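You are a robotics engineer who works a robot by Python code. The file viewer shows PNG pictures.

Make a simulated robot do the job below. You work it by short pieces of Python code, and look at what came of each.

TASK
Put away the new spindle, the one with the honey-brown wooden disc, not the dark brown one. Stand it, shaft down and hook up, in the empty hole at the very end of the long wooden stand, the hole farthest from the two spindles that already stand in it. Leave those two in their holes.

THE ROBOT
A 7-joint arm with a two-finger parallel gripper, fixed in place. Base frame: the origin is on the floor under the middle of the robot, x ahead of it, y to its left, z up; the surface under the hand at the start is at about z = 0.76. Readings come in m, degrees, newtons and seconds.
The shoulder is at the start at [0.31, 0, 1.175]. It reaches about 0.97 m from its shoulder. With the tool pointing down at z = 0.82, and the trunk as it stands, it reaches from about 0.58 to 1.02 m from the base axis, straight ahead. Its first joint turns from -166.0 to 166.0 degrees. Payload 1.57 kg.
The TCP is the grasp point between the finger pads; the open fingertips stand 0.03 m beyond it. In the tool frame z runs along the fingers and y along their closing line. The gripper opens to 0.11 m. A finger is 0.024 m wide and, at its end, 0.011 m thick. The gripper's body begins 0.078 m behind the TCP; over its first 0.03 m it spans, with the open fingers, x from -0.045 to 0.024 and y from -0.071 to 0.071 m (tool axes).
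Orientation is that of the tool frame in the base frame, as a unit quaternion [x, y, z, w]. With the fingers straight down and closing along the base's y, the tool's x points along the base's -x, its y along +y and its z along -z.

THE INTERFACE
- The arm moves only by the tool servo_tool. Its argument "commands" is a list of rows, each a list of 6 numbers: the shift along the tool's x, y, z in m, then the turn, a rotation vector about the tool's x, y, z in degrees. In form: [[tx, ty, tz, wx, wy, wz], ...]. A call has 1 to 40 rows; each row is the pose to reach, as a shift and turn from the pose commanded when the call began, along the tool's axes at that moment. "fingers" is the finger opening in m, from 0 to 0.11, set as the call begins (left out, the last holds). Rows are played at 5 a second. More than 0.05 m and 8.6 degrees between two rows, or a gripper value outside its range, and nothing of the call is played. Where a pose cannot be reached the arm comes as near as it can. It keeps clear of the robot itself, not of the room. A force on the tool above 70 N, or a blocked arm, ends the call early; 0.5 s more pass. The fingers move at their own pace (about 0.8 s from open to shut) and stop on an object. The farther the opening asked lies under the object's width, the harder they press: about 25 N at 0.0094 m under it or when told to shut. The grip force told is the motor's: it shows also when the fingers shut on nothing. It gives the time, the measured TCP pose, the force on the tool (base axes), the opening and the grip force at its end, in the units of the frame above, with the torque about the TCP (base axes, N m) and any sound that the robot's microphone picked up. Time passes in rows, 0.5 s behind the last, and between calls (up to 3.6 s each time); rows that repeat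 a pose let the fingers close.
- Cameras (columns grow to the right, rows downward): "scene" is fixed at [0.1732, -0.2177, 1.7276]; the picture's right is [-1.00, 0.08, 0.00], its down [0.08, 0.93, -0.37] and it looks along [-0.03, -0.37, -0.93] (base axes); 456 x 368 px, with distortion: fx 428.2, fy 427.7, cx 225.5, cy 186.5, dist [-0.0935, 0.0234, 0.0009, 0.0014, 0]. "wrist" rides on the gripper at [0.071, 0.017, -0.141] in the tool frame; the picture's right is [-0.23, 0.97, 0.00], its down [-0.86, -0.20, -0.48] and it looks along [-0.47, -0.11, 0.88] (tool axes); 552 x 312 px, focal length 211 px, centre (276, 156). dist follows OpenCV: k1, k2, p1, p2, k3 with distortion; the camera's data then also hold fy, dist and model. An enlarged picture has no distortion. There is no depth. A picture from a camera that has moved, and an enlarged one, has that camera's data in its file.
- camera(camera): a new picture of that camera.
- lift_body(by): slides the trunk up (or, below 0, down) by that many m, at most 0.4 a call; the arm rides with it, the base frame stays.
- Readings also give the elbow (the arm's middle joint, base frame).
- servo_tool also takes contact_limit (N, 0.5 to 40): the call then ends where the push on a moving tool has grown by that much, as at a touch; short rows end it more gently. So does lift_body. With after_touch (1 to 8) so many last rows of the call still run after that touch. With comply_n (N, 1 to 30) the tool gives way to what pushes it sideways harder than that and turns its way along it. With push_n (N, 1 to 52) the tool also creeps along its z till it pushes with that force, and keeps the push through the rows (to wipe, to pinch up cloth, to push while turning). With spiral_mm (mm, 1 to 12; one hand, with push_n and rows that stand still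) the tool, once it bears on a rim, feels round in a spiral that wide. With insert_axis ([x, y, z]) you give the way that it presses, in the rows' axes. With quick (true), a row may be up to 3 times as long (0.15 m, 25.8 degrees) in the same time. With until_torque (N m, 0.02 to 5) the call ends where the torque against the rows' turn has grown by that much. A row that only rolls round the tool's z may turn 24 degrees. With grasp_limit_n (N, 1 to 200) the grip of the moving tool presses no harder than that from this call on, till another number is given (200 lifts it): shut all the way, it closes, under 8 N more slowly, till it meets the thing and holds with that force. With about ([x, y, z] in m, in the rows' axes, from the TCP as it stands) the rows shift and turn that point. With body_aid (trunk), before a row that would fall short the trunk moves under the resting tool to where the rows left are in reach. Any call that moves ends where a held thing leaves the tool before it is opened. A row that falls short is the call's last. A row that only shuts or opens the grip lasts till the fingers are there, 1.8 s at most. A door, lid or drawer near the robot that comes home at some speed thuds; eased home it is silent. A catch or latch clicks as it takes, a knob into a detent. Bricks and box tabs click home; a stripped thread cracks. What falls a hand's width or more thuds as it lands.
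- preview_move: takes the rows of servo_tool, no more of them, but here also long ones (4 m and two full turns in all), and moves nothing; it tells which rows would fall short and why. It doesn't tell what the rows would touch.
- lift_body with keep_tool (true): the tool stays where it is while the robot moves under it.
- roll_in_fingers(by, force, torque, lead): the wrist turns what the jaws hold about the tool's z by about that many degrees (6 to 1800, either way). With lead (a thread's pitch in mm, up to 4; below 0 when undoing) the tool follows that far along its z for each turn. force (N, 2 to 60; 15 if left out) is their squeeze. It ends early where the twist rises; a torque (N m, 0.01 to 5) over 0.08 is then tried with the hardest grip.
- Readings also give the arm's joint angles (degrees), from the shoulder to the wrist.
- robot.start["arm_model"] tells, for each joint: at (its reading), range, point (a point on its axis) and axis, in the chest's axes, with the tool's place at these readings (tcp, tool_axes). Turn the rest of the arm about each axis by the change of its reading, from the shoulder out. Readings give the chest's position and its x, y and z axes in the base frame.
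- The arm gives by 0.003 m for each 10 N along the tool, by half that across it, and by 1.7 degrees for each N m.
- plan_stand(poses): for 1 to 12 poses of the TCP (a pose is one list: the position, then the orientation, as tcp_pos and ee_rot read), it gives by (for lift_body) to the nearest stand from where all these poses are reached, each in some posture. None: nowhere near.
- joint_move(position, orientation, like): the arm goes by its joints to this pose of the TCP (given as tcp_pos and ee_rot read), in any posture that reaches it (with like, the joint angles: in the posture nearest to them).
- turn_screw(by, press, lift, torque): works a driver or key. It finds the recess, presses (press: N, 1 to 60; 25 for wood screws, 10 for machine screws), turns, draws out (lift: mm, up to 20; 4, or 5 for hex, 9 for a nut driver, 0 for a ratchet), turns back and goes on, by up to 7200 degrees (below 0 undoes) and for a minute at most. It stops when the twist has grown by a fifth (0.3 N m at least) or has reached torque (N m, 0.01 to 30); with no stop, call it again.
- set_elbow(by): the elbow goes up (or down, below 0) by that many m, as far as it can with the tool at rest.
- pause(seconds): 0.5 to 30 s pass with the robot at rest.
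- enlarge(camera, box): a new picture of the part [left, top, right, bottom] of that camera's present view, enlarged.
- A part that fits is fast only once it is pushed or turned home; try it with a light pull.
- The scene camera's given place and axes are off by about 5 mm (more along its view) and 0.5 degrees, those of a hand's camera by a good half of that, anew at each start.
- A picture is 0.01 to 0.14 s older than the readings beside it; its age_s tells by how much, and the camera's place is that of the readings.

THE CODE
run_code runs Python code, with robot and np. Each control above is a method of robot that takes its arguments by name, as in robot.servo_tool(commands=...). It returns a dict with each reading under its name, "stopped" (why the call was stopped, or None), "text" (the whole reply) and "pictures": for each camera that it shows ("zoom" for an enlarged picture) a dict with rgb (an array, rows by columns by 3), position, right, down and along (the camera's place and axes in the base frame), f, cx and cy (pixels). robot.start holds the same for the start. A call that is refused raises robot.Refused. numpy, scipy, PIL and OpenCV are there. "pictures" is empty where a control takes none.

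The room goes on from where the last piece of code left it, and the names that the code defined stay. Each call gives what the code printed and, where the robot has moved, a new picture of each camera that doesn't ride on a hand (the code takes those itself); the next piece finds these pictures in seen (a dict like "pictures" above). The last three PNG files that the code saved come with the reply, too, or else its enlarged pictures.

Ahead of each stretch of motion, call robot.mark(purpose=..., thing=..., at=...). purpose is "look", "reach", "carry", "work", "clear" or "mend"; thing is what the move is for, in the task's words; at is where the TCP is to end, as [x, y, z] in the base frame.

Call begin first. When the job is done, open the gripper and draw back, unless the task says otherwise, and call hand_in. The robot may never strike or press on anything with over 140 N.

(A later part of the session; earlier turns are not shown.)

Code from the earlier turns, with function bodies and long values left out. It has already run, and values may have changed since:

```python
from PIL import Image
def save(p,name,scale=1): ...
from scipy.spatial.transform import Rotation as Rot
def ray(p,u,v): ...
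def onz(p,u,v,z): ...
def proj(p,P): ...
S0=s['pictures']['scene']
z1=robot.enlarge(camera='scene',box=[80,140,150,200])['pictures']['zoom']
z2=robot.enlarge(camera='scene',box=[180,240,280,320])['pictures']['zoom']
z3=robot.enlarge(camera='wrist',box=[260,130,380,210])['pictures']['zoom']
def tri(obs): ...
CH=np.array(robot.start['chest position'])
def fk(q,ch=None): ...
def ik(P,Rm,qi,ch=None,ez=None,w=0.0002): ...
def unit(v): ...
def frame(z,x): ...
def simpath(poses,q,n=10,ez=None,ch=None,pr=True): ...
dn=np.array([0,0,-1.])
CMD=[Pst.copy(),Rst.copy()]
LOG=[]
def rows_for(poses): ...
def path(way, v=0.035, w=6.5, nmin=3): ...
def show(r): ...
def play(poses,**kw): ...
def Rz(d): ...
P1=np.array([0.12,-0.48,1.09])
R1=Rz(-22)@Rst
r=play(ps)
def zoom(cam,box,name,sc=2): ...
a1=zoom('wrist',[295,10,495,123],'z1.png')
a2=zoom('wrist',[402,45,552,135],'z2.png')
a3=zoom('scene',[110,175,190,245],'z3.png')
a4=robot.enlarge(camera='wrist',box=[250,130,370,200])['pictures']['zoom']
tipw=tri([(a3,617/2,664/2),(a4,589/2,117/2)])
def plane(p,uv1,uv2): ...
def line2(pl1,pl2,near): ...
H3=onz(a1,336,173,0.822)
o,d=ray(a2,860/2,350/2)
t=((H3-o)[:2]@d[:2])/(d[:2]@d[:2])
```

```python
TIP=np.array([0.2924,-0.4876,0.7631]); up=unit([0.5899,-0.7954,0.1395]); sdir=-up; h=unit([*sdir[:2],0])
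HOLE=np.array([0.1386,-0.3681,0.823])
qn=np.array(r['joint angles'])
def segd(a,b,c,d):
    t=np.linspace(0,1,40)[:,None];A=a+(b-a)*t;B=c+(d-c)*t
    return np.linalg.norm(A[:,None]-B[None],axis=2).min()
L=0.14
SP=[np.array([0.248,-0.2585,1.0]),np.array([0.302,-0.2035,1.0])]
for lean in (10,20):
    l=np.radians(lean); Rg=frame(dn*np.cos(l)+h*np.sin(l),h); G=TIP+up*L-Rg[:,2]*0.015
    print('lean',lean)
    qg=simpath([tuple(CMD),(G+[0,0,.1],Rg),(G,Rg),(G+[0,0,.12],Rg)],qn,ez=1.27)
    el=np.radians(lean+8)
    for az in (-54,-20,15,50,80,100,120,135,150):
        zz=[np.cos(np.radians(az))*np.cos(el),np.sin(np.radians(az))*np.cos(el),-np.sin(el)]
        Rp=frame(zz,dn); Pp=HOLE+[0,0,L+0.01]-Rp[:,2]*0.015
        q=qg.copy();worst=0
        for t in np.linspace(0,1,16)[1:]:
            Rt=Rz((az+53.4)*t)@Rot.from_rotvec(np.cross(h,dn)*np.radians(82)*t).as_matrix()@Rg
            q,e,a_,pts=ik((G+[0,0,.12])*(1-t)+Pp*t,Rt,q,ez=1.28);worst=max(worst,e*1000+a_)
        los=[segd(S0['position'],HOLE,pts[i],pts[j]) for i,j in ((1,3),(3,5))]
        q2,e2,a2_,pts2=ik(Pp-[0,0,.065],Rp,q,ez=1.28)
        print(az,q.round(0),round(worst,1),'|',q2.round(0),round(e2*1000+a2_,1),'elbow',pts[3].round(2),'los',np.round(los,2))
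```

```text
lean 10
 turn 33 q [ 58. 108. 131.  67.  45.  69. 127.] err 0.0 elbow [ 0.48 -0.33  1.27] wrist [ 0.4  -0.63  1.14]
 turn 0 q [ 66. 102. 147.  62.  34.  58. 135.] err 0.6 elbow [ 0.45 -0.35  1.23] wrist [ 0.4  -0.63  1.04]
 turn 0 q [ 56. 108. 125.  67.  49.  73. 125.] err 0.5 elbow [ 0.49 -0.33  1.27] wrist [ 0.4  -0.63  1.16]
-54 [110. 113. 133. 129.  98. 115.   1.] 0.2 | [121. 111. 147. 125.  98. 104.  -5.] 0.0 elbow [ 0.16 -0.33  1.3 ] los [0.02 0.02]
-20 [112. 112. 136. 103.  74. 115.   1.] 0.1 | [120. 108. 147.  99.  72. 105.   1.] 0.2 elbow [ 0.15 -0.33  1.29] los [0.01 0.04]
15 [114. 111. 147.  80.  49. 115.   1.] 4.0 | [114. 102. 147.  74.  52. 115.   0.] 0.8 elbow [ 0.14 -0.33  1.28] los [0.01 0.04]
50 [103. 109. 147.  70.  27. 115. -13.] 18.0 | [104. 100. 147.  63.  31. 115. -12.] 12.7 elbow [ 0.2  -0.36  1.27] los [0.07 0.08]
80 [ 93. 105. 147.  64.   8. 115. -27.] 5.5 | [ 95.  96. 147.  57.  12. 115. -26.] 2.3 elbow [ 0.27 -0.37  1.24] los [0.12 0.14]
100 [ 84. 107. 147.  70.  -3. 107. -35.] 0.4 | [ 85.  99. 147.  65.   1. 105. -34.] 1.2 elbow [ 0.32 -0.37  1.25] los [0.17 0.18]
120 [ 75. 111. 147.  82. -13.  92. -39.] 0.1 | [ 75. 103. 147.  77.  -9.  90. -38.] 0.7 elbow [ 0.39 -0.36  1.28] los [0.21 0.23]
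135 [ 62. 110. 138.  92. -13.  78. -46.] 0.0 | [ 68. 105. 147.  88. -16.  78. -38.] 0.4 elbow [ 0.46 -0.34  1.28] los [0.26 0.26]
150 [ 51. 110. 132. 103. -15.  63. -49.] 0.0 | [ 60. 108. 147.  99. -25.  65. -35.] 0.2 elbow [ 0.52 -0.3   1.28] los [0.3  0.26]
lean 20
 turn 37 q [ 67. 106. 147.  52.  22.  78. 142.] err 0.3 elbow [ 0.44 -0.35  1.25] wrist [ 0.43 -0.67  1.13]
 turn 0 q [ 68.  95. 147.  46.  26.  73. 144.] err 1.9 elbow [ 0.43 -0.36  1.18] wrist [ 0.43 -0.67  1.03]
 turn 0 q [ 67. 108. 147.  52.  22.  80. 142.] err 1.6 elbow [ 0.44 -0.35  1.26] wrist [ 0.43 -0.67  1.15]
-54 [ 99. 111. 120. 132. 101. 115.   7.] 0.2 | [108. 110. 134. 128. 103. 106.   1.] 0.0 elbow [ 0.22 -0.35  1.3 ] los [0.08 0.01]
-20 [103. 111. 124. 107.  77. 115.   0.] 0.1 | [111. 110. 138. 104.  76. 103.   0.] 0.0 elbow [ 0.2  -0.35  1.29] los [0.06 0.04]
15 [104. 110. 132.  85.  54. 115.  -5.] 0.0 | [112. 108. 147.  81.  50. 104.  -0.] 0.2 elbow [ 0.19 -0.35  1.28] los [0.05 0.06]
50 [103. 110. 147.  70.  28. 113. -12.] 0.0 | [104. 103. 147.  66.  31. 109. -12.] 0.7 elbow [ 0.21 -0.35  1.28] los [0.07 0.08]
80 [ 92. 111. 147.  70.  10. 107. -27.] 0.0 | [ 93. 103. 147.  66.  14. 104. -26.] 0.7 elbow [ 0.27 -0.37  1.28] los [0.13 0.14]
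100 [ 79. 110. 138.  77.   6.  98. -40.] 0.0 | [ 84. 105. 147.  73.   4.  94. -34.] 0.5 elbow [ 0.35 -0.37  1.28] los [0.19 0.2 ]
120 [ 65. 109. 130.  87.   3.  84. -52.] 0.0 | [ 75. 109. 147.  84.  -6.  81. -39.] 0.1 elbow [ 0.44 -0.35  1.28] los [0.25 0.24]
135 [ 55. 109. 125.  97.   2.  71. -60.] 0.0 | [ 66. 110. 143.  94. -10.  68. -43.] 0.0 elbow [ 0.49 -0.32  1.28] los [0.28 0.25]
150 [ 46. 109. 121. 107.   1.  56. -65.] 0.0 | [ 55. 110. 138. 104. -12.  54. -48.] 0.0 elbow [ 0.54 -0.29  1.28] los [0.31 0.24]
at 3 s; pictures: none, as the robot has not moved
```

```python
lean=17; l=np.radians(lean); Rg=frame(dn*np.cos(l)+h*np.sin(l),h); G=TIP+up*L-Rg[:,2]*0.017
Ppre=G-Rg[:,2]*0.07
ps=path([(Ppre+[0,0,0.14],Rg),(Ppre,Rg)])
print(G,Ppre,len(ps),robot.preview_move(commands=rows_for(ps+[(G,Rg)]))['text'])
robot.mark(purpose='reach',thing='new spindle with the honey-brown disc',at=Ppre.tolist())
r=play(ps,fingers=0.038)
W2=robot.camera(camera='wrist')['pictures']['wrist']; save(W2,'w.png',2)
b1=zoom('scene',[70,140,190,250],'z1.png')
```

```text
[ 0.3779 -0.6029  0.7989] [ 0.3901 -0.6194  0.8658] 14 every row is in reach
clock: 6.0
tcp_pos: [0.3876, -0.6187, 0.8666]
ee_rot: [0.445, 0.883, 0.065, -0.133]
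contact_force: [0.4, -0.9, 0.8]
moment: [0.01, -0.01, 0.03]
opening: 0.0384
gripper_force: 0.0
joint angles: [57.2, 82.7, 88.3, 48.1, 83.1, 96.6, 127.7]
elbow: [0.4838, -0.3374, 1.1257]
joints allow a turn about the tool's z of: [40.0, -300.0]
trunk travel left (down, up): [-0.35, 0.26]
chest position: [0.3101, -0.0012, 1.1732]
chest axes: [[1.0, 0.0, -0.0004], [0.0, 1.0, 0.0011], [0.0004, -0.0011, 1.0]]
dev [-0.0025  0.0007  0.0008] [-0.0997  0.1815 -0.0243]
at 6 s; pictures: scene, w.png, z1.png
```

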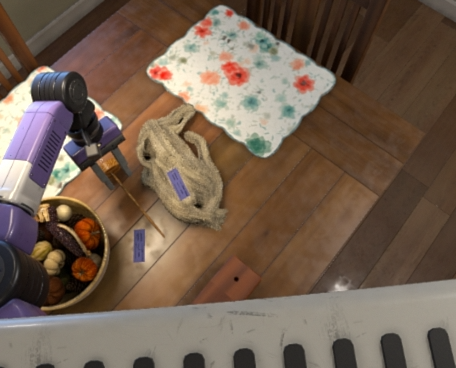

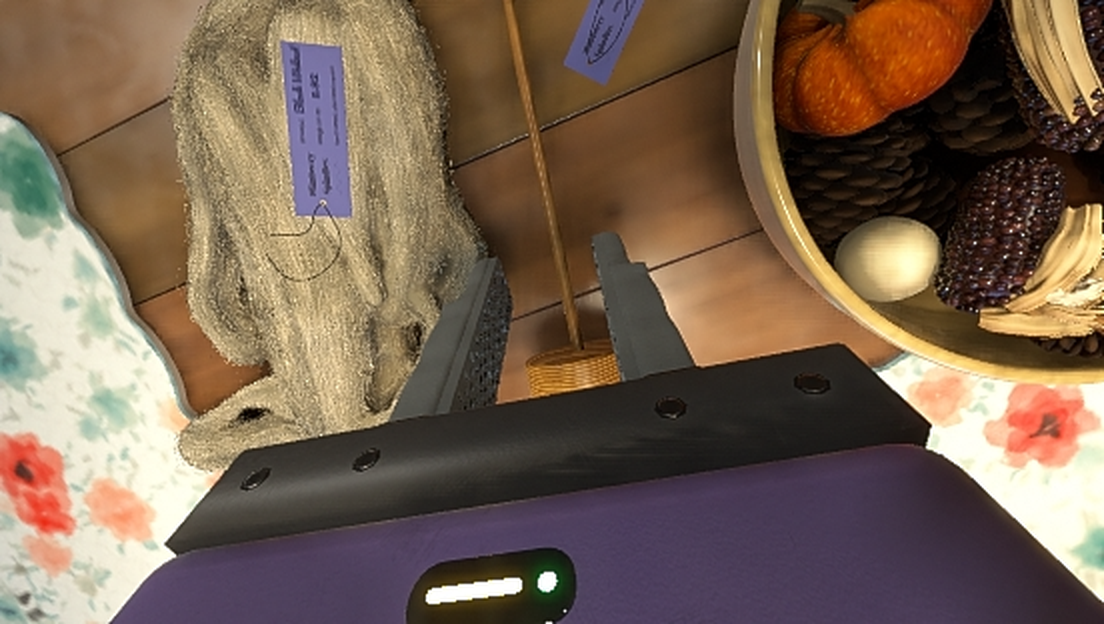

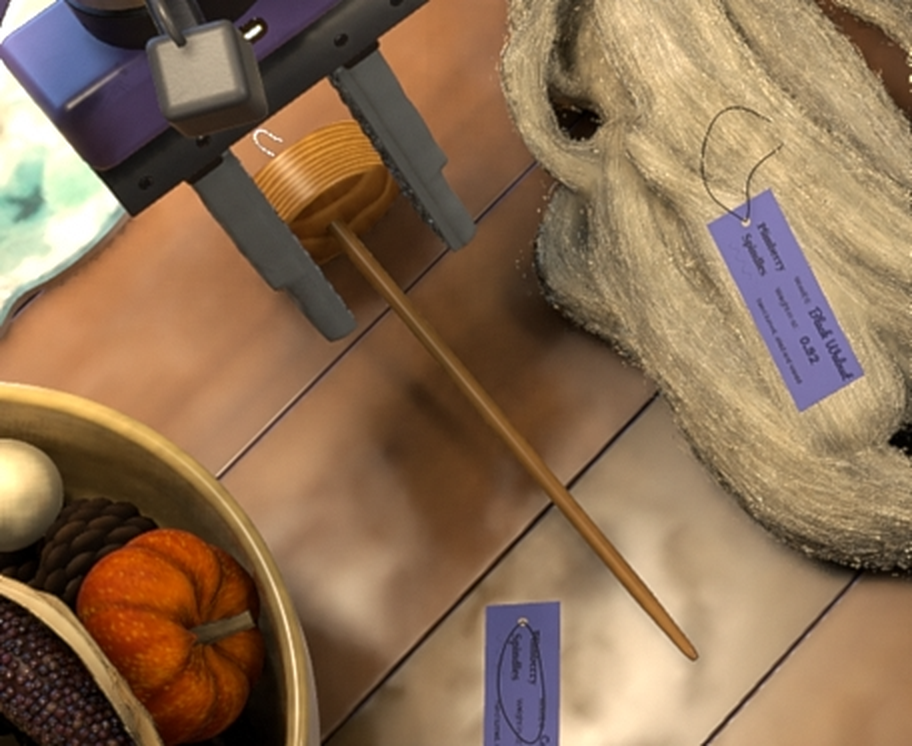

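```python
b2=zoom('wrist',[200,95,370,200],'z1.png'); 
b3=zoom('wrist',[185,0,355,100],'z2.png')
from PIL import ImageDraw
def overlay(p,pts,name,sc=2):
    im=Image.fromarray(np.asarray(p['rgb']).astype(np.uint8)); im=im.resize((im.width*sc,im.height*sc),Image.LANCZOS); d=ImageDraw.Draw(im)
    for P in pts:
        u,v=proj(p,P)*sc; d.ellipse([u-2,v-2,u+2,v+2],fill=(0,255,0))
    im.save(name)
Pn=np.array(r['tcp_pos']);Rn=Rot.from_quat(r['ee_rot']).as_matrix()
pts=[TIP+up*t for t in np.arange(0,0.23,0.02)]+[Pn+Rn@[0,y,0.03] for y in (-.0192,.0192)]
overlay(b2,pts,'z1.png');overlay(b3,pts,'z2.png');overlay(b1,pts,'z3.png')
```

```text
at 6 s; pictures: z1.png, z2.png, z3.png
```

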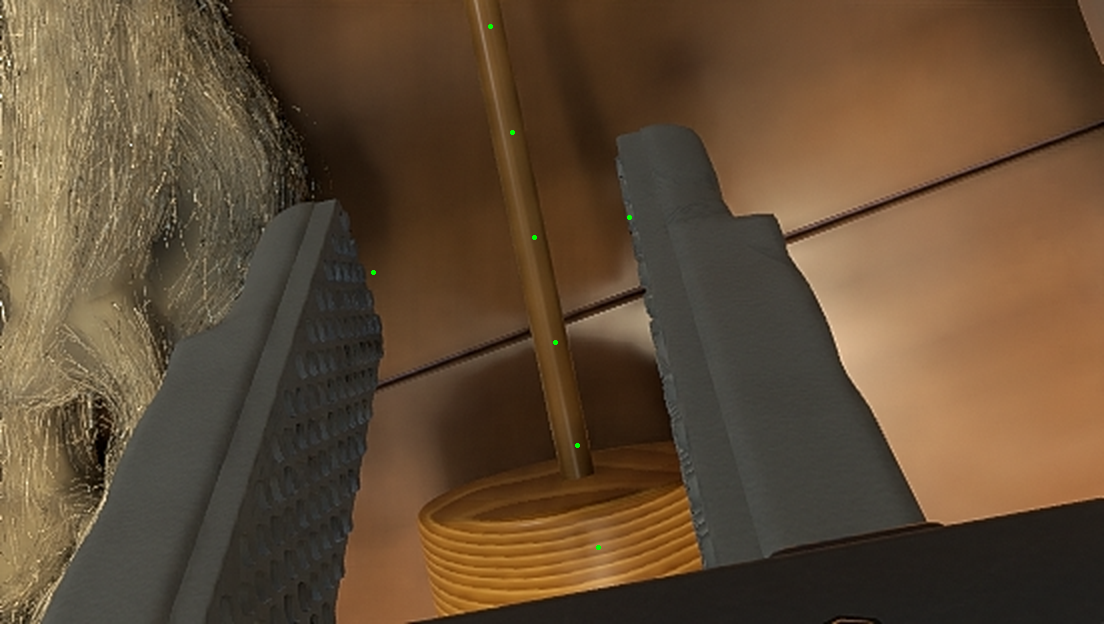

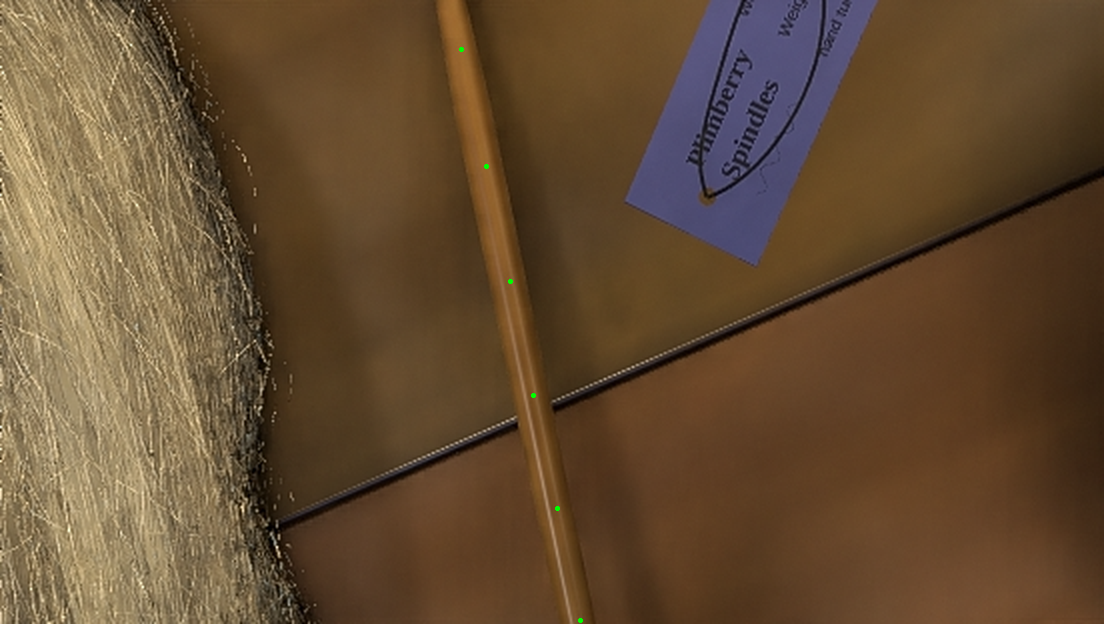

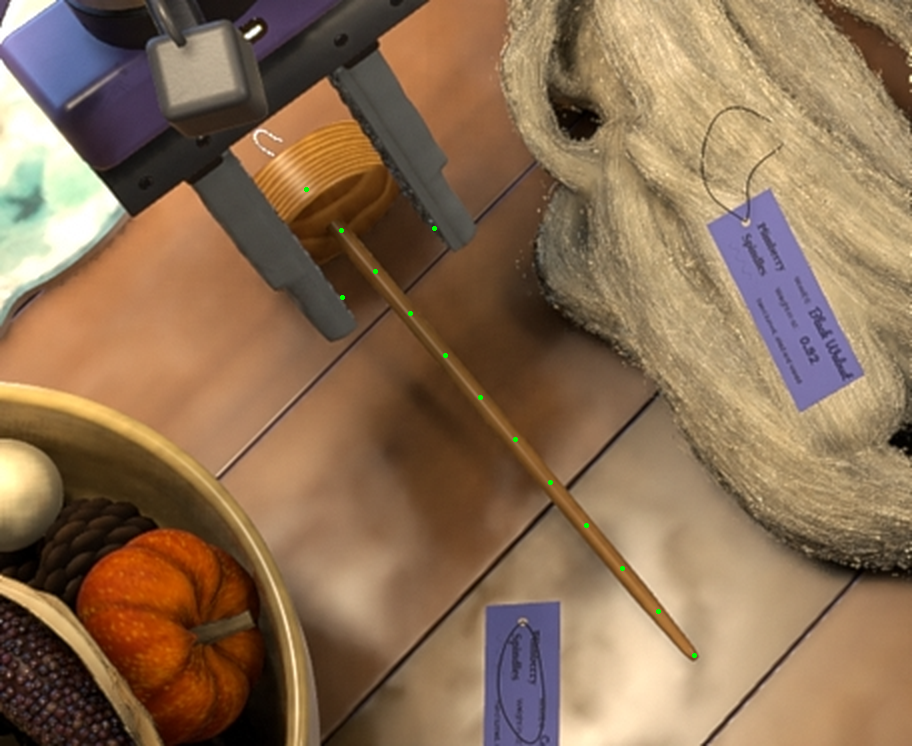

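```python
print(W2['position'],b3['position'])
G=TIP+up*L-Rg[:,2]*0.016
robot.mark(purpose='reach',thing='new spindle with the honey-brown disc',at=G.tolist())
r=play(path([(G,Rg)],v=0.02))
e=Rg.T@(np.array(r['tcp_pos'])-G); print('tool-frame error',e)
if r['stopped'] is None and abs(e[1])<0.003 and abs(e[2])<0.003:
    r=play([(G,Rg)]*3,fingers=0.0)
c1=zoom('wrist',[170,0,400,200],'z1.png')
c2=zoom('scene',[70,140,190,250],'z2.png')
```

```text
[ 0.3851 -0.5871  1.0204] [ 0.3851 -0.5871  1.0204]
clock: 7.5
tcp_pos: [0.376, -0.6016, 0.7989]
ee_rot: [0.444, 0.884, 0.067, -0.132]
contact_force: [-0.6, 0.3, 0.0]
moment: [0.0, -0.01, -0.03]
opening: 0.0384
gripper_force: 0.0
joint angles: [55.9, 77.2, 90.9, 51.5, 85.6, 91.2, 126.1]
elbow: [0.4899, -0.3294, 1.0867]
joints allow a turn about the tool's z of: [40.0, -300.0]
trunk travel left (down, up): [-0.35, 0.26]
chest position: [0.3101, -0.0011, 1.1732]
chest axes: [[1.0, 0.0, -0.0004], [0.0, 1.0, 0.001], [0.0004, -0.001, 1.0]]
dev [-0.0018  0.0011  0.001 ] [ 0.0593 -0.0444  0.09  ]
tool-frame error [ 0.0021 -0.0008 -0.0004]
clock: 8.7
tcp_pos: [0.3764, -0.6015, 0.7993]
ee_rot: [0.444, 0.884, 0.066, -0.133]
contact_force: [0.3, -0.7, 0.4]
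mean force: [0.23, -0.38, 0.01]
moment: [0.01, 0.02, 0.05]
opening: 0.0051
gripper_force: 25.0
joint angles: [55.9, 77.3, 90.9, 51.5, 85.6, 91.3, 126.2]
elbow: [0.4899, -0.3294, 1.0867]
joints allow a turn about the tool's z of: [40.0, -300.0]
trunk travel left (down, up): [-0.35, 0.26]
chest position: [0.3101, -0.0011, 1.1732]
chest axes: [[1.0, 0.0, -0.0004], [0.0, 1.0, 0.001], [0.0004, -0.001, 1.0]]
dev [-0.0014  0.0012  0.0014] [0.009  0.1077 0.1127]
at 9 s; pictures: scene, z1.png, z2.png
```

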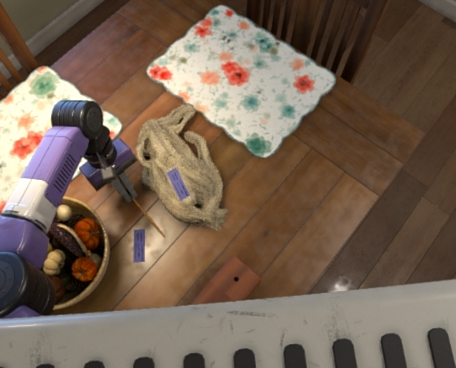

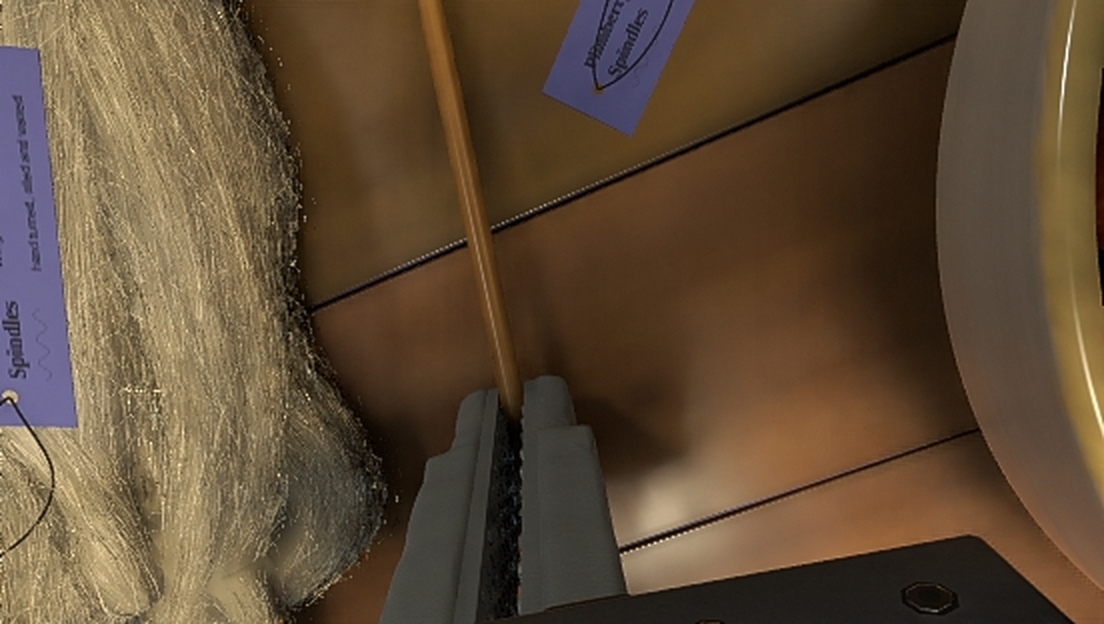

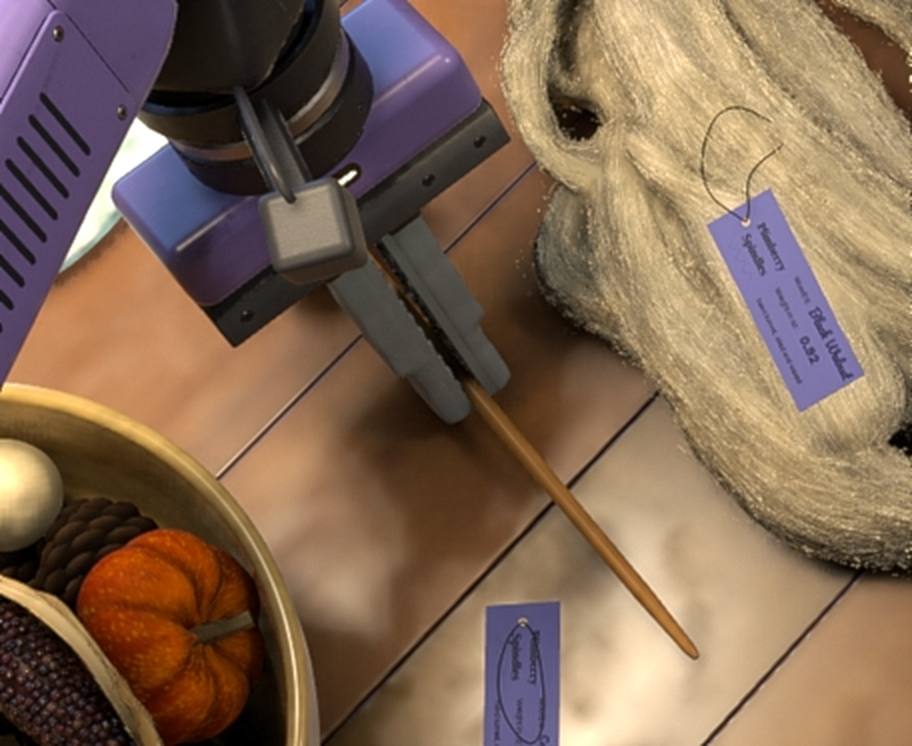

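```python
print(S0['position'],c2['position'],S0['along'],c2['along'])
Pn=np.array(r['tcp_pos']);Rn=Rot.from_quat(r['ee_rot']).as_matrix()
tipT=Rn.T@(TIP-Pn); sT=Rn.T@sdir; print(tipT,sT)
tipT[1]=0; sT[1]=0; sT=unit(sT)
qg=np.array(r['joint angles'])
# check the least-motion model against what the arm did
print('model',simpath([(P1,R1),(Ppre+[0,0,.1],Rg),(G,Rg)],np.array(LOG[0]['joint angles']),n=20,pr=False).round(0),'real',qg)
pitch=np.arccos(sT@(Rg.T@dn))
def sm(t): t=np.clip(t,0,1); return t*t*(3-2*t)
for lift in (0,0.1,0.15):
  for az in (90,105,120):
    ch=CH+[0,0,lift]
    q=simpath([(G+[0,0,lift],Rg),(G+[0,0,.151],Rg)],qg,ch=ch,pr=False); worst=0; cl=9
    Rp=Rz(az+53.4)@Rot.from_rotvec(np.cross(h,dn)*pitch).as_matrix()@Rg; Pp=HOLE+[0,0,0.02]-Rp@tipT
    for t in np.linspace(0,1,31)[1:]:
        Rt=Rz((az+53.4)*t)@Rot.from_rotvec(np.cross(h,dn)*pitch*t).as_matrix()@Rg
        q,e,a_,pts=ik((G+[0,0,.15])*(1-t)+Pp*t,Rt,q,ch=ch);worst=max(worst,e*1000+a_)
    q1=q
    for t in np.linspace(0,1,6): q,e,a_,pts=ik(Pp-[0,0,.075*t],Rp,q,ch=ch)
    cl=min(segd(s_,s_+[0,0,.04],pts[1],pts[3]) for s_ in SP)
    print(lift,az,q1.round(0),q.round(0),round(worst,1),'elbow',pts[3].round(2),'clear',round(cl,3),'los',round(segd(S0['position'],HOLE,pts[1],pts[3]),2))
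```

```text
[ 0.1732 -0.2177  1.7276] [ 0.1732 -0.2177  1.7276] [-0.0307 -0.3707 -0.9283] [-0.0307 -0.3707 -0.9283]
[0.1247 0.0007 0.0762] [0.9056 0.0021 0.424 ]
model [ 56.  76.  88.  50.  89.  93. 127.] real [ 55.9  77.3  90.9  51.5  85.6  91.3 126.2]
0 90 [ 77.  98. 117.  70.  23. 111. -51.] [ 79.  91. 121.  65.  28. 109. -46.] 0.0 elbow [ 0.35 -0.38  1.16] clear 0.131 los 0.19
0 105 [ 66.  93. 108.  77.  24. 103. -64.] [ 68.  86. 112.  72.  30. 101. -60.] 0.0 elbow [ 0.42 -0.37  1.14] clear 0.133 los 0.24
0 120 [ 56.  88. 101.  85.  27.  93. -77.] [ 57.  82. 105.  81.  32.  92. -71.] 0.0 elbow [ 0.48 -0.34  1.11] clear 0.144 los 0.28
0.1 90 [ 77.  82. 110.  63.  39. 113. -51.] [ 81.  76. 113.  53.  44. 112. -44.] 0.0 elbow [ 0.33 -0.37  1.17] clear 0.169 los 0.17
0.1 105 [ 67.  76. 100.  70.  41. 106. -65.] [ 70.  71. 103.  61.  46. 106. -58.] 0.0 elbow [ 0.4  -0.35  1.14] clear 0.163 los 0.23
0.1 120 [ 56.  70.  94.  79.  45.  98. -78.] [ 59.  65.  97.  71.  50.  98. -70.] 0.0 elbow [ 0.46 -0.31  1.11] clear 0.165 los 0.27
0.15 90 [ 79.  76. 108.  57.  45. 114. -49.] [ 85.  69. 110.  42.  50. 114. -39.] 0.0 elbow [ 0.3  -0.35  1.18] clear 0.173 los 0.15
0.15 105 [ 68.  70.  97.  64.  49. 109. -63.] [ 73.  64. 100.  52.  54. 108. -53.] 0.0 elbow [ 0.37 -0.34  1.16] clear 0.173 los 0.21
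0.15 120 [ 57.  63.  90.  74.  54. 102. -76.] [ 61.  59.  93.  63.  58. 101. -66.] 0.0 elbow [ 0.43 -0.3   1.12] clear 0.168 los 0.26
at 9 s; pictures: none, as the robot has not moved
```

```python
az=108
def Rcarry(t): return Rz((az+53.4)*t)@Rot.from_rotvec(np.cross(h,dn)*pitch*t).as_matrix()@Rg
Rp=Rcarry(1); Pp=HOLE+[0,0,0.014]-Rp@tipT; print(Rp@sT,Pp,Rp[:,2])
C=[G,G+[0,0,0.2],Pp+[0.03,-0.07,0.07],Pp]
def ev(t):
    P=(1-t)**3*C[0]+3*(1-t)**2*t*C[1]+3*(1-t)*t*t*C[2]+t**3*C[3]
    return P,Rcarry(sm((t-0.05)/0.9))
def resample(ev,v,w):
    ts=np.linspace(0,1,201);E=[ev(t) for t in ts]
    c=np.r_[0,np.cumsum([np.hypot(np.linalg.norm(b[0]-a[0])/v,np.degrees(Rot.from_matrix(b[1]@a[1].T).magnitude())/w) for a,b in zip(E[:-1],E[1:])])]
    n=int(np.ceil(c[-1]))+3
    sp=np.array([min(1,(i+1)/3,(n-i)/5) for i in range(n)]); u=np.cumsum(sp)/sp.sum()
    return [ev(np.interp(x*c[-1],c,ts)) for x in u]
ps=resample(ev,0.035,7.8); q=qg.copy()
for P,R in ps:
    q,e,a_,pts=ik(P,R,q)
    print('tip',(P+R@tipT).round(3),'cam',(P+R@[.085,.017,-.15]).round(2),q.round(0),'elb',pts[3].round(2),'cl',round(min(segd(s_,s_+[0,0,.04],pts[i],pts[j]) for s_ in SP for i,j in((1,3),(3,5))),3))
print(len(ps),robot.preview_move(commands=rows_for(ps+[(Pp-[0,0,.07],Rp)]))['text'])
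o,d=ray(a2,1000/2,538/2); t=((SP[1]-o)[:2]@d[:2])/(d[:2]@d[:2]); print('2nd disc edge',o+d*t)
```

```text
[ 0.  0. -1.] [ 0.1436 -0.3834  0.9822] [-0.2793  0.8615 -0.424 ]
tip [ 0.293 -0.489  0.773] cam [ 0.37 -0.56  0.98] [ 56.  78.  91.  51.  85.  92. 126.] elb [ 0.49 -0.33  1.1 ] cl 0.14
tip [ 0.291 -0.488  0.796] cam [ 0.37 -0.56  1.  ] [ 55.  80.  90.  54.  84.  94. 124.] elb [ 0.49 -0.33  1.11] cl 0.147
tip [ 0.281 -0.488  0.824] cam [ 0.36 -0.55  1.03] [ 52.  82.  89.  61.  84.  94. 117.] elb [ 0.51 -0.32  1.12] cl 0.158
tip [ 0.266 -0.492  0.841] cam [ 0.34 -0.54  1.05] [ 50.  83.  88.  68.  84.  93. 108.] elb [ 0.52 -0.31  1.13] cl 0.168
tip [ 0.251 -0.497  0.851] cam [ 0.32 -0.54  1.07] [48. 85. 88. 75. 85. 92. 98.] elb [ 0.54 -0.31  1.14] cl 0.176
tip [ 0.237 -0.504  0.859] cam [ 0.3  -0.53  1.08] [47. 86. 88. 80. 87. 91. 87.] elb [ 0.54 -0.3   1.15] cl 0.181
tip [ 0.225 -0.512  0.864] cam [ 0.28 -0.52  1.09] [46. 88. 88. 85. 88. 91. 77.] elb [ 0.55 -0.3   1.16] cl 0.186
tip [ 0.214 -0.521  0.867] cam [ 0.26 -0.52  1.09] [46. 90. 88. 88. 90. 91. 67.] elb [ 0.55 -0.3   1.17] cl 0.188
tip [ 0.206 -0.529  0.869] cam [ 0.24 -0.52  1.1 ] [47. 91. 89. 91. 91. 92. 57.] elb [ 0.54 -0.31  1.18] cl 0.19
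tip [ 0.2   -0.537  0.871] cam [ 0.22 -0.52  1.1 ] [49. 93. 89. 93. 91. 94. 48.] elb [ 0.53 -0.31  1.2 ] cl 0.19
tip [ 0.197 -0.544  0.871] cam [ 0.2  -0.53  1.1 ] [50. 94. 90. 93. 91. 97. 39.] elb [ 0.52 -0.32  1.21] cl 0.19
tip [ 0.195 -0.55   0.872] cam [ 0.18 -0.53  1.1 ] [53. 96. 91. 93. 90. 99. 30.] elb [ 0.51 -0.33  1.21] cl 0.189
tip [ 0.194 -0.554  0.872] cam [ 0.17 -0.54  1.1 ] [ 55.  97.  92.  92.  89. 102.  23.] elb [ 0.49 -0.33  1.22] cl 0.187
tip [ 0.195 -0.557  0.872] cam [ 0.16 -0.55  1.1 ] [ 58.  98.  93.  90.  87. 105.  16.] elb [ 0.48 -0.34  1.23] cl 0.185
tip [ 0.197 -0.558  0.871] cam [ 0.15 -0.56  1.1 ] [ 61.  98.  94.  88.  85. 108.   9.] elb [ 0.46 -0.35  1.23] cl 0.182
tip [ 0.199 -0.556  0.871] cam [ 0.14 -0.57  1.09] [ 64.  98.  95.  84.  82. 112.   3.] elb [ 0.44 -0.36  1.23] cl 0.179
tip [ 0.202 -0.553  0.87 ] cam [ 0.13 -0.58  1.09] [ 66.  98.  96.  81.  79. 115.  -3.] elb [ 0.43 -0.36  1.23] cl 0.175
tip [ 0.205 -0.547  0.87 ] cam [ 0.13 -0.59  1.08] [ 69. 100.  99.  77.  73. 115.  -8.] elb [ 0.41 -0.36  1.24] cl 0.177
tip [ 0.207 -0.539  0.869] cam [ 0.13 -0.6   1.08] [ 71. 102. 104.  73.  67. 115. -13.] elb [ 0.39 -0.37  1.25] cl 0.178
tip [ 0.208 -0.529  0.869] cam [ 0.13 -0.61  1.07] [ 74. 104. 109.  70.  59. 115. -16.] elb [ 0.38 -0.37  1.26] cl 0.18
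tip [ 0.208 -0.517  0.868] cam [ 0.14 -0.62  1.06] [ 76. 105. 114.  66.  52. 115. -20.] elb [ 0.37 -0.37  1.26] cl 0.181
tip [ 0.207 -0.504  0.868] cam [ 0.14 -0.62  1.05] [ 78. 106. 119.  64.  45. 115. -24.] elb [ 0.36 -0.37  1.26] cl 0.181
tip [ 0.204 -0.488  0.867] cam [ 0.15 -0.62  1.05] [ 79. 106. 122.  62.  37. 115. -27.] elb [ 0.35 -0.37  1.26] cl 0.18
tip [ 0.198 -0.472  0.866] cam [ 0.16 -0.62  1.04] [ 78. 105. 124.  61.  32. 115. -33.] elb [ 0.35 -0.37  1.26] cl 0.178
tip [ 0.191 -0.454  0.865] cam [ 0.17 -0.62  1.03] [ 77. 105. 124.  62.  26. 114. -38.] elb [ 0.36 -0.37  1.25] cl 0.176
tip [ 0.181 -0.436  0.863] cam [ 0.18 -0.61  1.02] [ 75. 104. 124.  64.  21. 112. -44.] elb [ 0.37 -0.37  1.25] cl 0.176
tip [ 0.169 -0.416  0.86 ] cam [ 0.19 -0.6   1.  ] [ 73. 104. 124.  67.  16. 108. -48.] elb [ 0.39 -0.37  1.24] cl 0.176
tip [ 0.157 -0.398  0.856] cam [ 0.19 -0.58  0.99] [ 71. 103. 124.  71.  13. 104. -51.] elb [ 0.4  -0.37  1.24] cl 0.177
tip [ 0.147 -0.383  0.849] cam [ 0.19 -0.57  0.98] [ 70. 103. 124.  75.  12. 100. -53.] elb [ 0.41 -0.36  1.24] cl 0.177
tip [ 0.141 -0.373  0.842] cam [ 0.18 -0.56  0.97] [ 70. 103. 124.  77.  12.  98. -53.] elb [ 0.41 -0.36  1.24] cl 0.177
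tip [ 0.139 -0.368  0.837] cam [ 0.18 -0.55  0.97] [ 69. 103. 124.  78.  12.  97. -53.] elb [ 0.41 -0.36  1.24] cl 0.177
31 every row is in reach
2nd disc edge [ 0.3191 -0.224   0.9806]
at 9 s; pictures: scene
```

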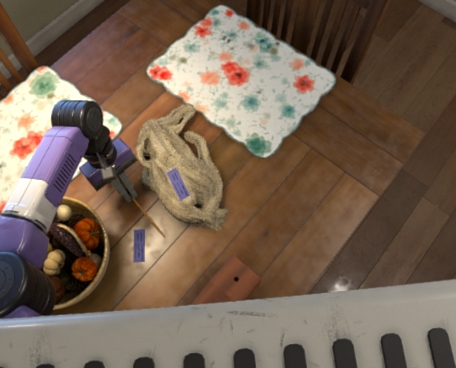

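```python
print('wool top',tri([(a3,783/2,274/2),(a4,286/2,208/2)]))
robot.mark(purpose='carry',thing='new spindle with the honey-brown disc',at=Pp.tolist())
r=play(ps)
W3=robot.camera(camera='wrist')['pictures']['wrist']; save(W3,'w.png',2)
d1=zoom('scene',[205,235,285,300],'z1.png')
Pn=np.array(r['tcp_pos']);Rn=Rot.from_quat(r['ee_rot']).as_matrix()
print('tip by model',Pn+Rn@tipT,proj(d1,Pn+Rn@tipT)*2,'hole',proj(d1,HOLE)*2,'disc top',proj(d1,Pn+Rn@(tipT-sT*0.228))*2)
```

```text
wool top (array([ 0.2482, -0.5588,  0.8084]), [0.0008, 0.0008])
clock: 15.4
tcp_pos: [0.1423, -0.3829, 0.9826]
ee_rot: [0.682, -0.497, -0.433, -0.317]
contact_force: [0.1, -0.1, -0.7]
moment: [0.04, -0.01, 0.0]
opening: 0.0051
gripper_force: 25.1
joint angles: [68.6, 101.3, 121.1, 78.3, 13.7, 97.2, -55.6]
elbow: [0.4165, -0.3663, 1.2282]
joints allow a turn about the tool's z of: [260.0, -130.0]
trunk travel left (down, up): [-0.35, 0.26]
chest position: [0.3099, -0.001, 1.1736]
chest axes: [[1.0, 0.0001, -0.0003], [-0.0001, 1.0, 0.001], [0.0003, -0.001, 1.0]]
dev [-0.0013  0.0005  0.0004] [ 0.0307 -0.1096 -0.199 ]
tip by model [ 0.1377 -0.3675  0.8374] [360.5193 491.2743] hole [353.2975 501.7796] disc top [403.4582 206.6785]
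at 15 s; pictures: scene, w.png, z1.png
```

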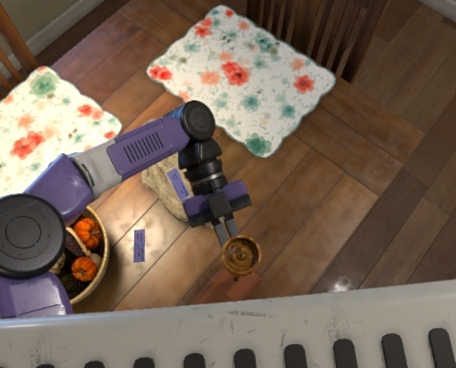

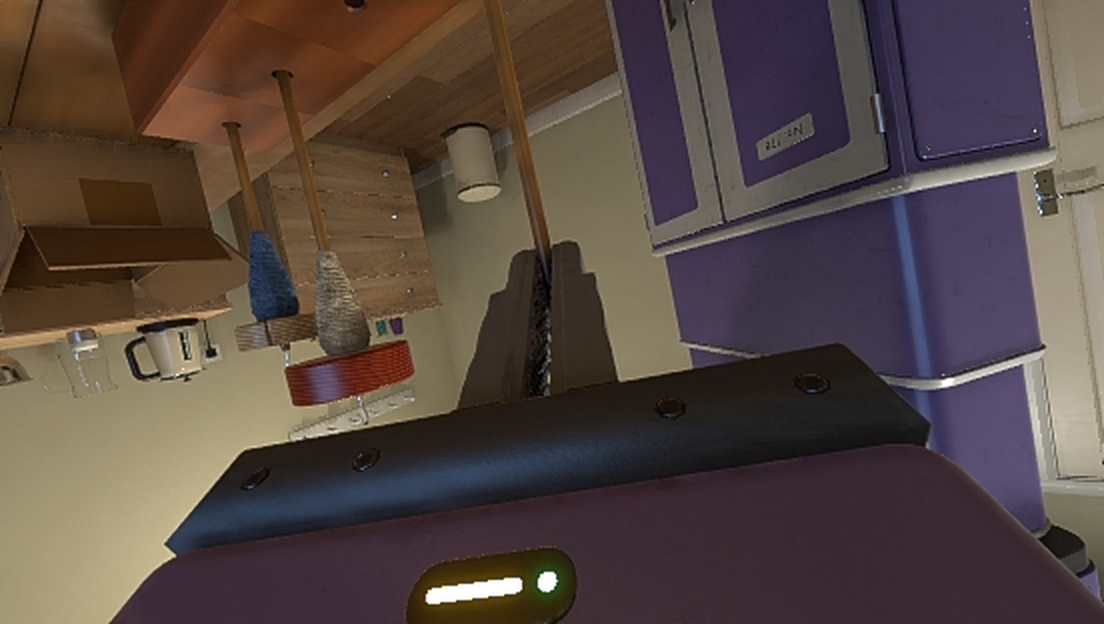

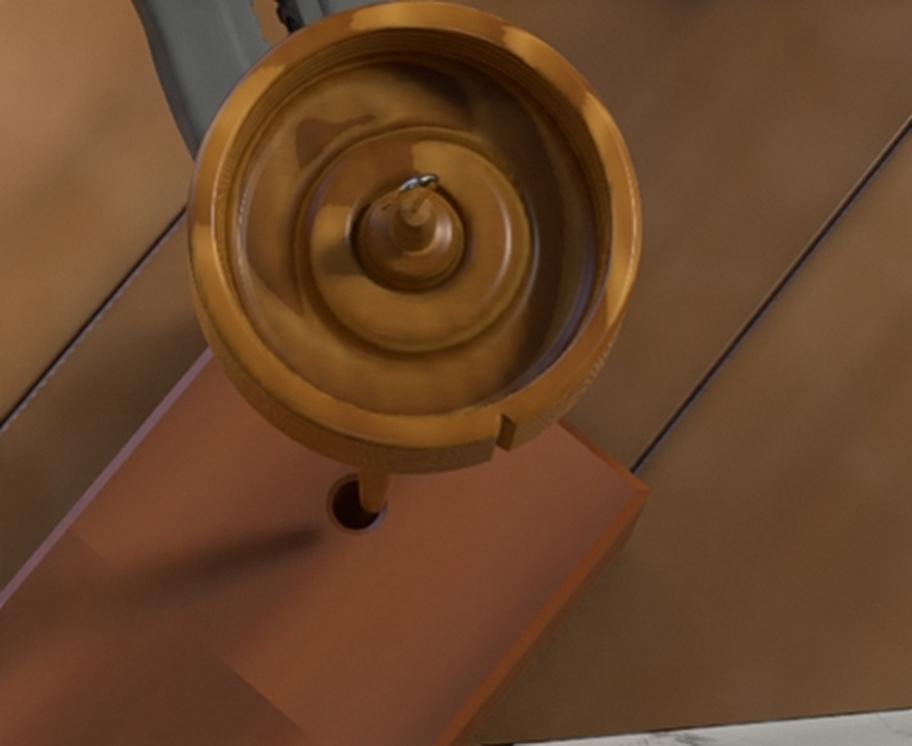

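```python
d2=zoom('scene',[226,270,246,286],'z1.png')
hs=onz(d1,357/2,504/2,HOLE[2]); tp=onz(d1,371/2,506/2,0.8374); dt=onz(d1,416/2,222/2,0.8374+0.224)
print(hs,tp,dt,tp-hs,dt-tp)
d3=robot.enlarge(camera='wrist',box=[170,0,400,200])['pictures']['zoom']
overlay(d3,[Pn+Rn@(tipT-sT*t) for t in np.arange(0,0.15,0.01)]+[np.array([0.1934,-0.313,0.822])],'z2.png')
```

```text
[ 0.1379 -0.3677  0.823 ] [ 0.136  -0.3647  0.8374] [ 0.1354 -0.3663  1.0614] [-0.0019  0.003   0.0144] [-0.0005 -0.0015  0.224 ]
at 15 s; pictures: z1.png, z2.png
```

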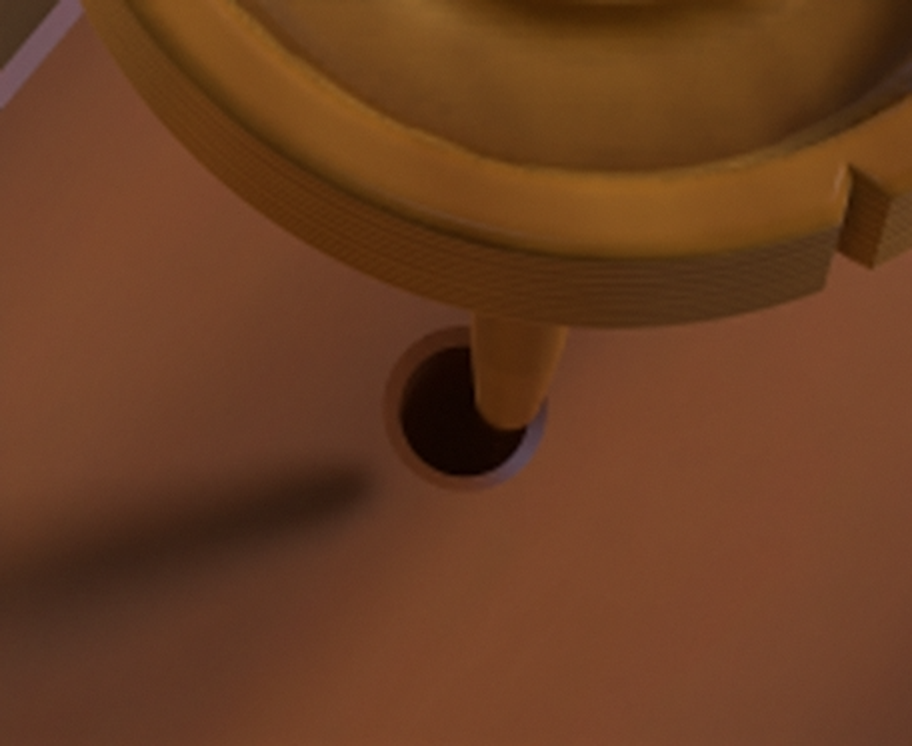

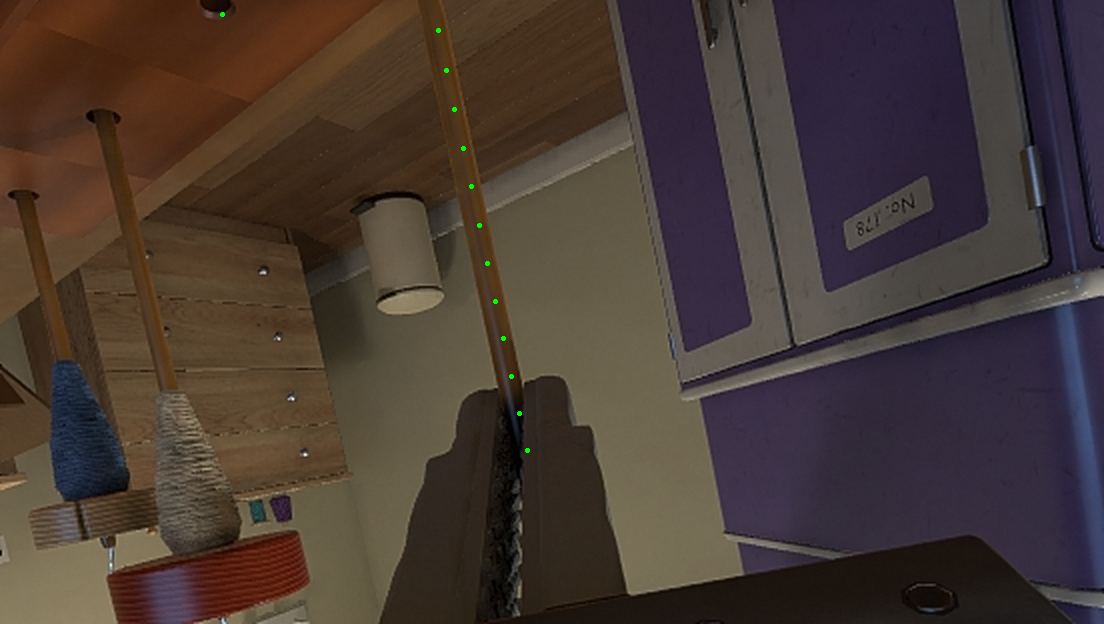

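```python
hs=onz(d2,466/2,409/2,HOLE[2]); tp=onz(d2,509/2,402/2,0.838); off=(hs-tp)*[1,1,0]; print(off)
Pa=CMD[0].copy()
ps=[(Pa+off*0.6+[0,0,-0.002],Rp),(Pa+off+[0,0,-0.005],Rp)]+[(Pa+off+[0,0,-z],Rp) for z in np.arange(0.009,0.0741,0.005)]
robot.mark(purpose='carry',thing='new spindle with the honey-brown disc, into the end hole of the stand',at=(Pa+off+[0,0,-0.066]).tolist())
r=play(ps,contact_limit=4)
Pn=np.array(r['tcp_pos']);Rn=Rot.from_quat(r['ee_rot']).as_matrix()
print('tip',Pn+Rn@tipT,'depth',HOLE[2]-(Pn+Rn@tipT)[2])
W4=robot.camera(camera='wrist')['pictures']['wrist']; save(W4,'w.png',2)
e1=zoom('scene',[205,235,285,300],'z1.png')
e2=zoom('wrist',[200,10,320,80],'z2.png')
```

```text
[ 0.0024 -0.0023 -0.    ]
clock: 19.2
tcp_pos: [0.1441, -0.3855, 0.9141]
ee_rot: [0.681, -0.497, -0.434, -0.316]
contact_force: [-0.8, -0.1, 1.3]
moment: [0.04, 0.0, -0.01]
opening: 0.0051
gripper_force: 24.6
joint angles: [70.2, 94.1, 123.3, 73.7, 18.6, 95.7, -52.5]
elbow: [0.4095, -0.3687, 1.1816]
joints allow a turn about the tool's z of: [250.0, -130.0]
trunk travel left (down, up): [-0.35, 0.26]
chest position: [0.3099, -0.001, 1.1736]
chest axes: [[1.0, 0.0, -0.0002], [0.0, 1.0, 0.001], [0.0002, -0.001, 1.0]]
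stopped in row 16: the force on the tool changed by as much as was asked; the commanded pose now lies on the row's line, as far along as the tool got
dev [-0.0019  0.0002  0.0059] [ 0.0456  0.0752 -0.1701]
tip [ 0.139  -0.3701  0.7689] depth 0.05407001741609174
at 19 s; pictures: scene, w.png, z1.png, z2.png
```

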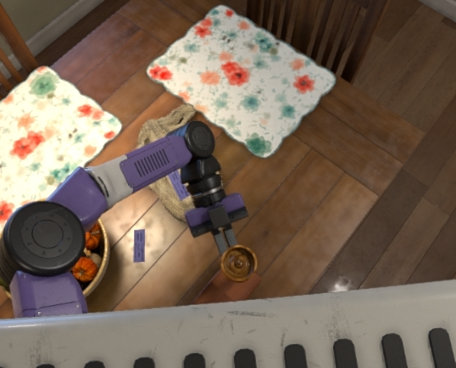

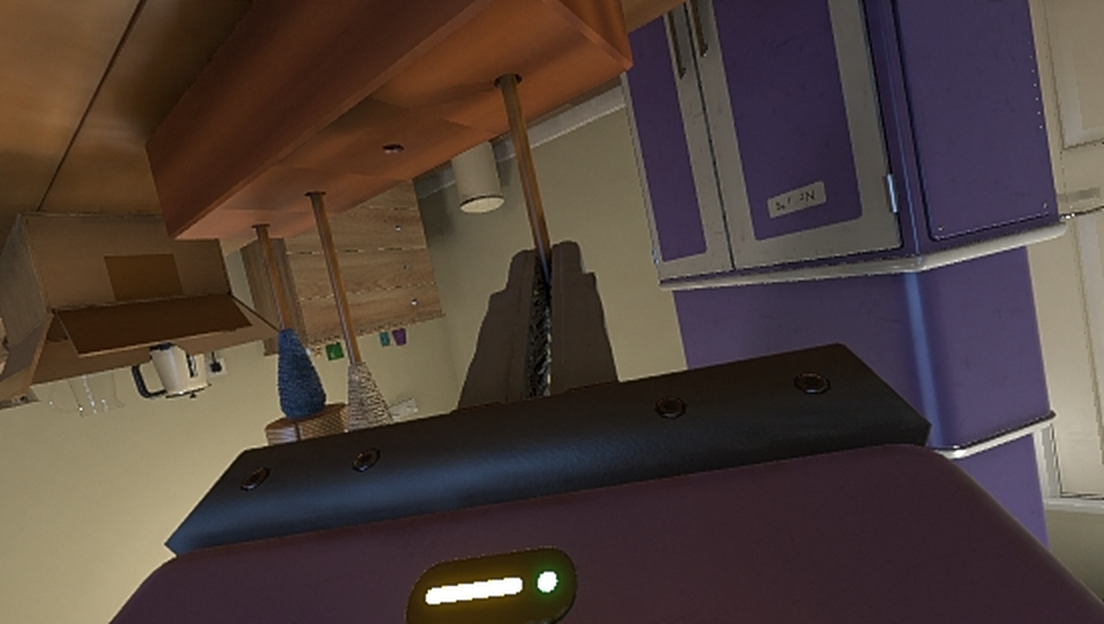

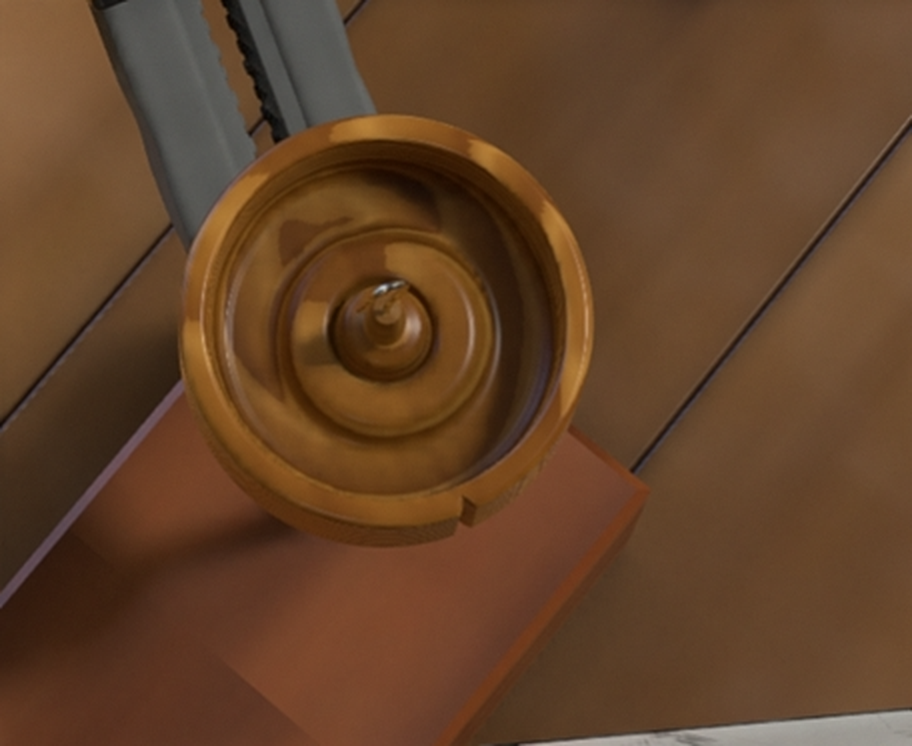

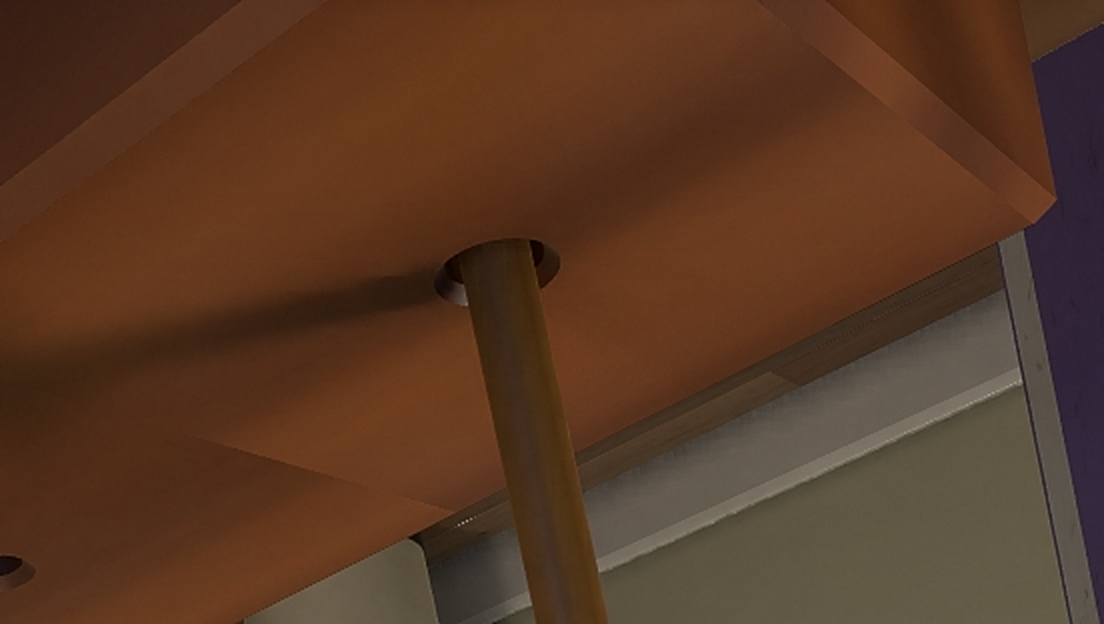

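```python
back=-unit([*Rp[:2,2],0]); Pa,Ra=CMD[0].copy(),CMD[1].copy()
Pe=Pa+[0.075,-0.115,0.05]
ps=[(Pa,Ra)]*3+path([(Pa+back*0.08,Ra),(Pe,Rz(15)@Ra)],v=0.03)
pv=robot.preview_move(commands=rows_for(ps))['text']; print(pv)
if 'every row' in pv:
    robot.mark(purpose='clear',thing='new spindle with the honey-brown disc',at=Pe.tolist())
    r=play(ps,fingers=0.05)
    W5=robot.camera(camera='wrist')['pictures']['wrist']
    Image.fromarray(np.asarray(W5['rgb']).astype(np.uint8)).rotate(180).resize((1104,624),Image.LANCZOS).save('w.png')
    f1=zoom('scene',[205,235,285,300],'z1.png')
    f2=robot.enlarge(camera='wrist',box=[130,70,370,205])['pictures']['zoom']
    Image.fromarray(np.asarray(f2['rgb']).astype(np.uint8)).rotate(180).resize((1104,624),Image.LANCZOS).save('z2.png')
```

```text
every row is in reach
clock: 22.3
tcp_pos: [0.2204, -0.4991, 0.9635]
ee_rot: [0.74, -0.404, -0.473, -0.257]
contact_force: [0.1, -1.0, -0.6]
moment: [0.01, 0.02, -0.01]
opening: 0.0498
gripper_force: 0.0
joint angles: [68.9, 92.1, 120.9, 46.0, 15.0, 111.8, -53.5]
elbow: [0.4163, -0.3684, 1.1688]
joints allow a turn about the tool's z of: [230.0, -130.0]
trunk travel left (down, up): [-0.35, 0.26]
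chest position: [0.31, -0.0012, 1.1736]
chest axes: [[1.0, -0.0001, -0.0003], [0.0001, 1.0, 0.0011], [0.0003, -0.0011, 1.0]]
dev [ 0.0013  0.0014 -0.0006] [0.0915 0.1147 0.0101]
at 22 s; pictures: scene, w.png, z1.png, z2.png
```

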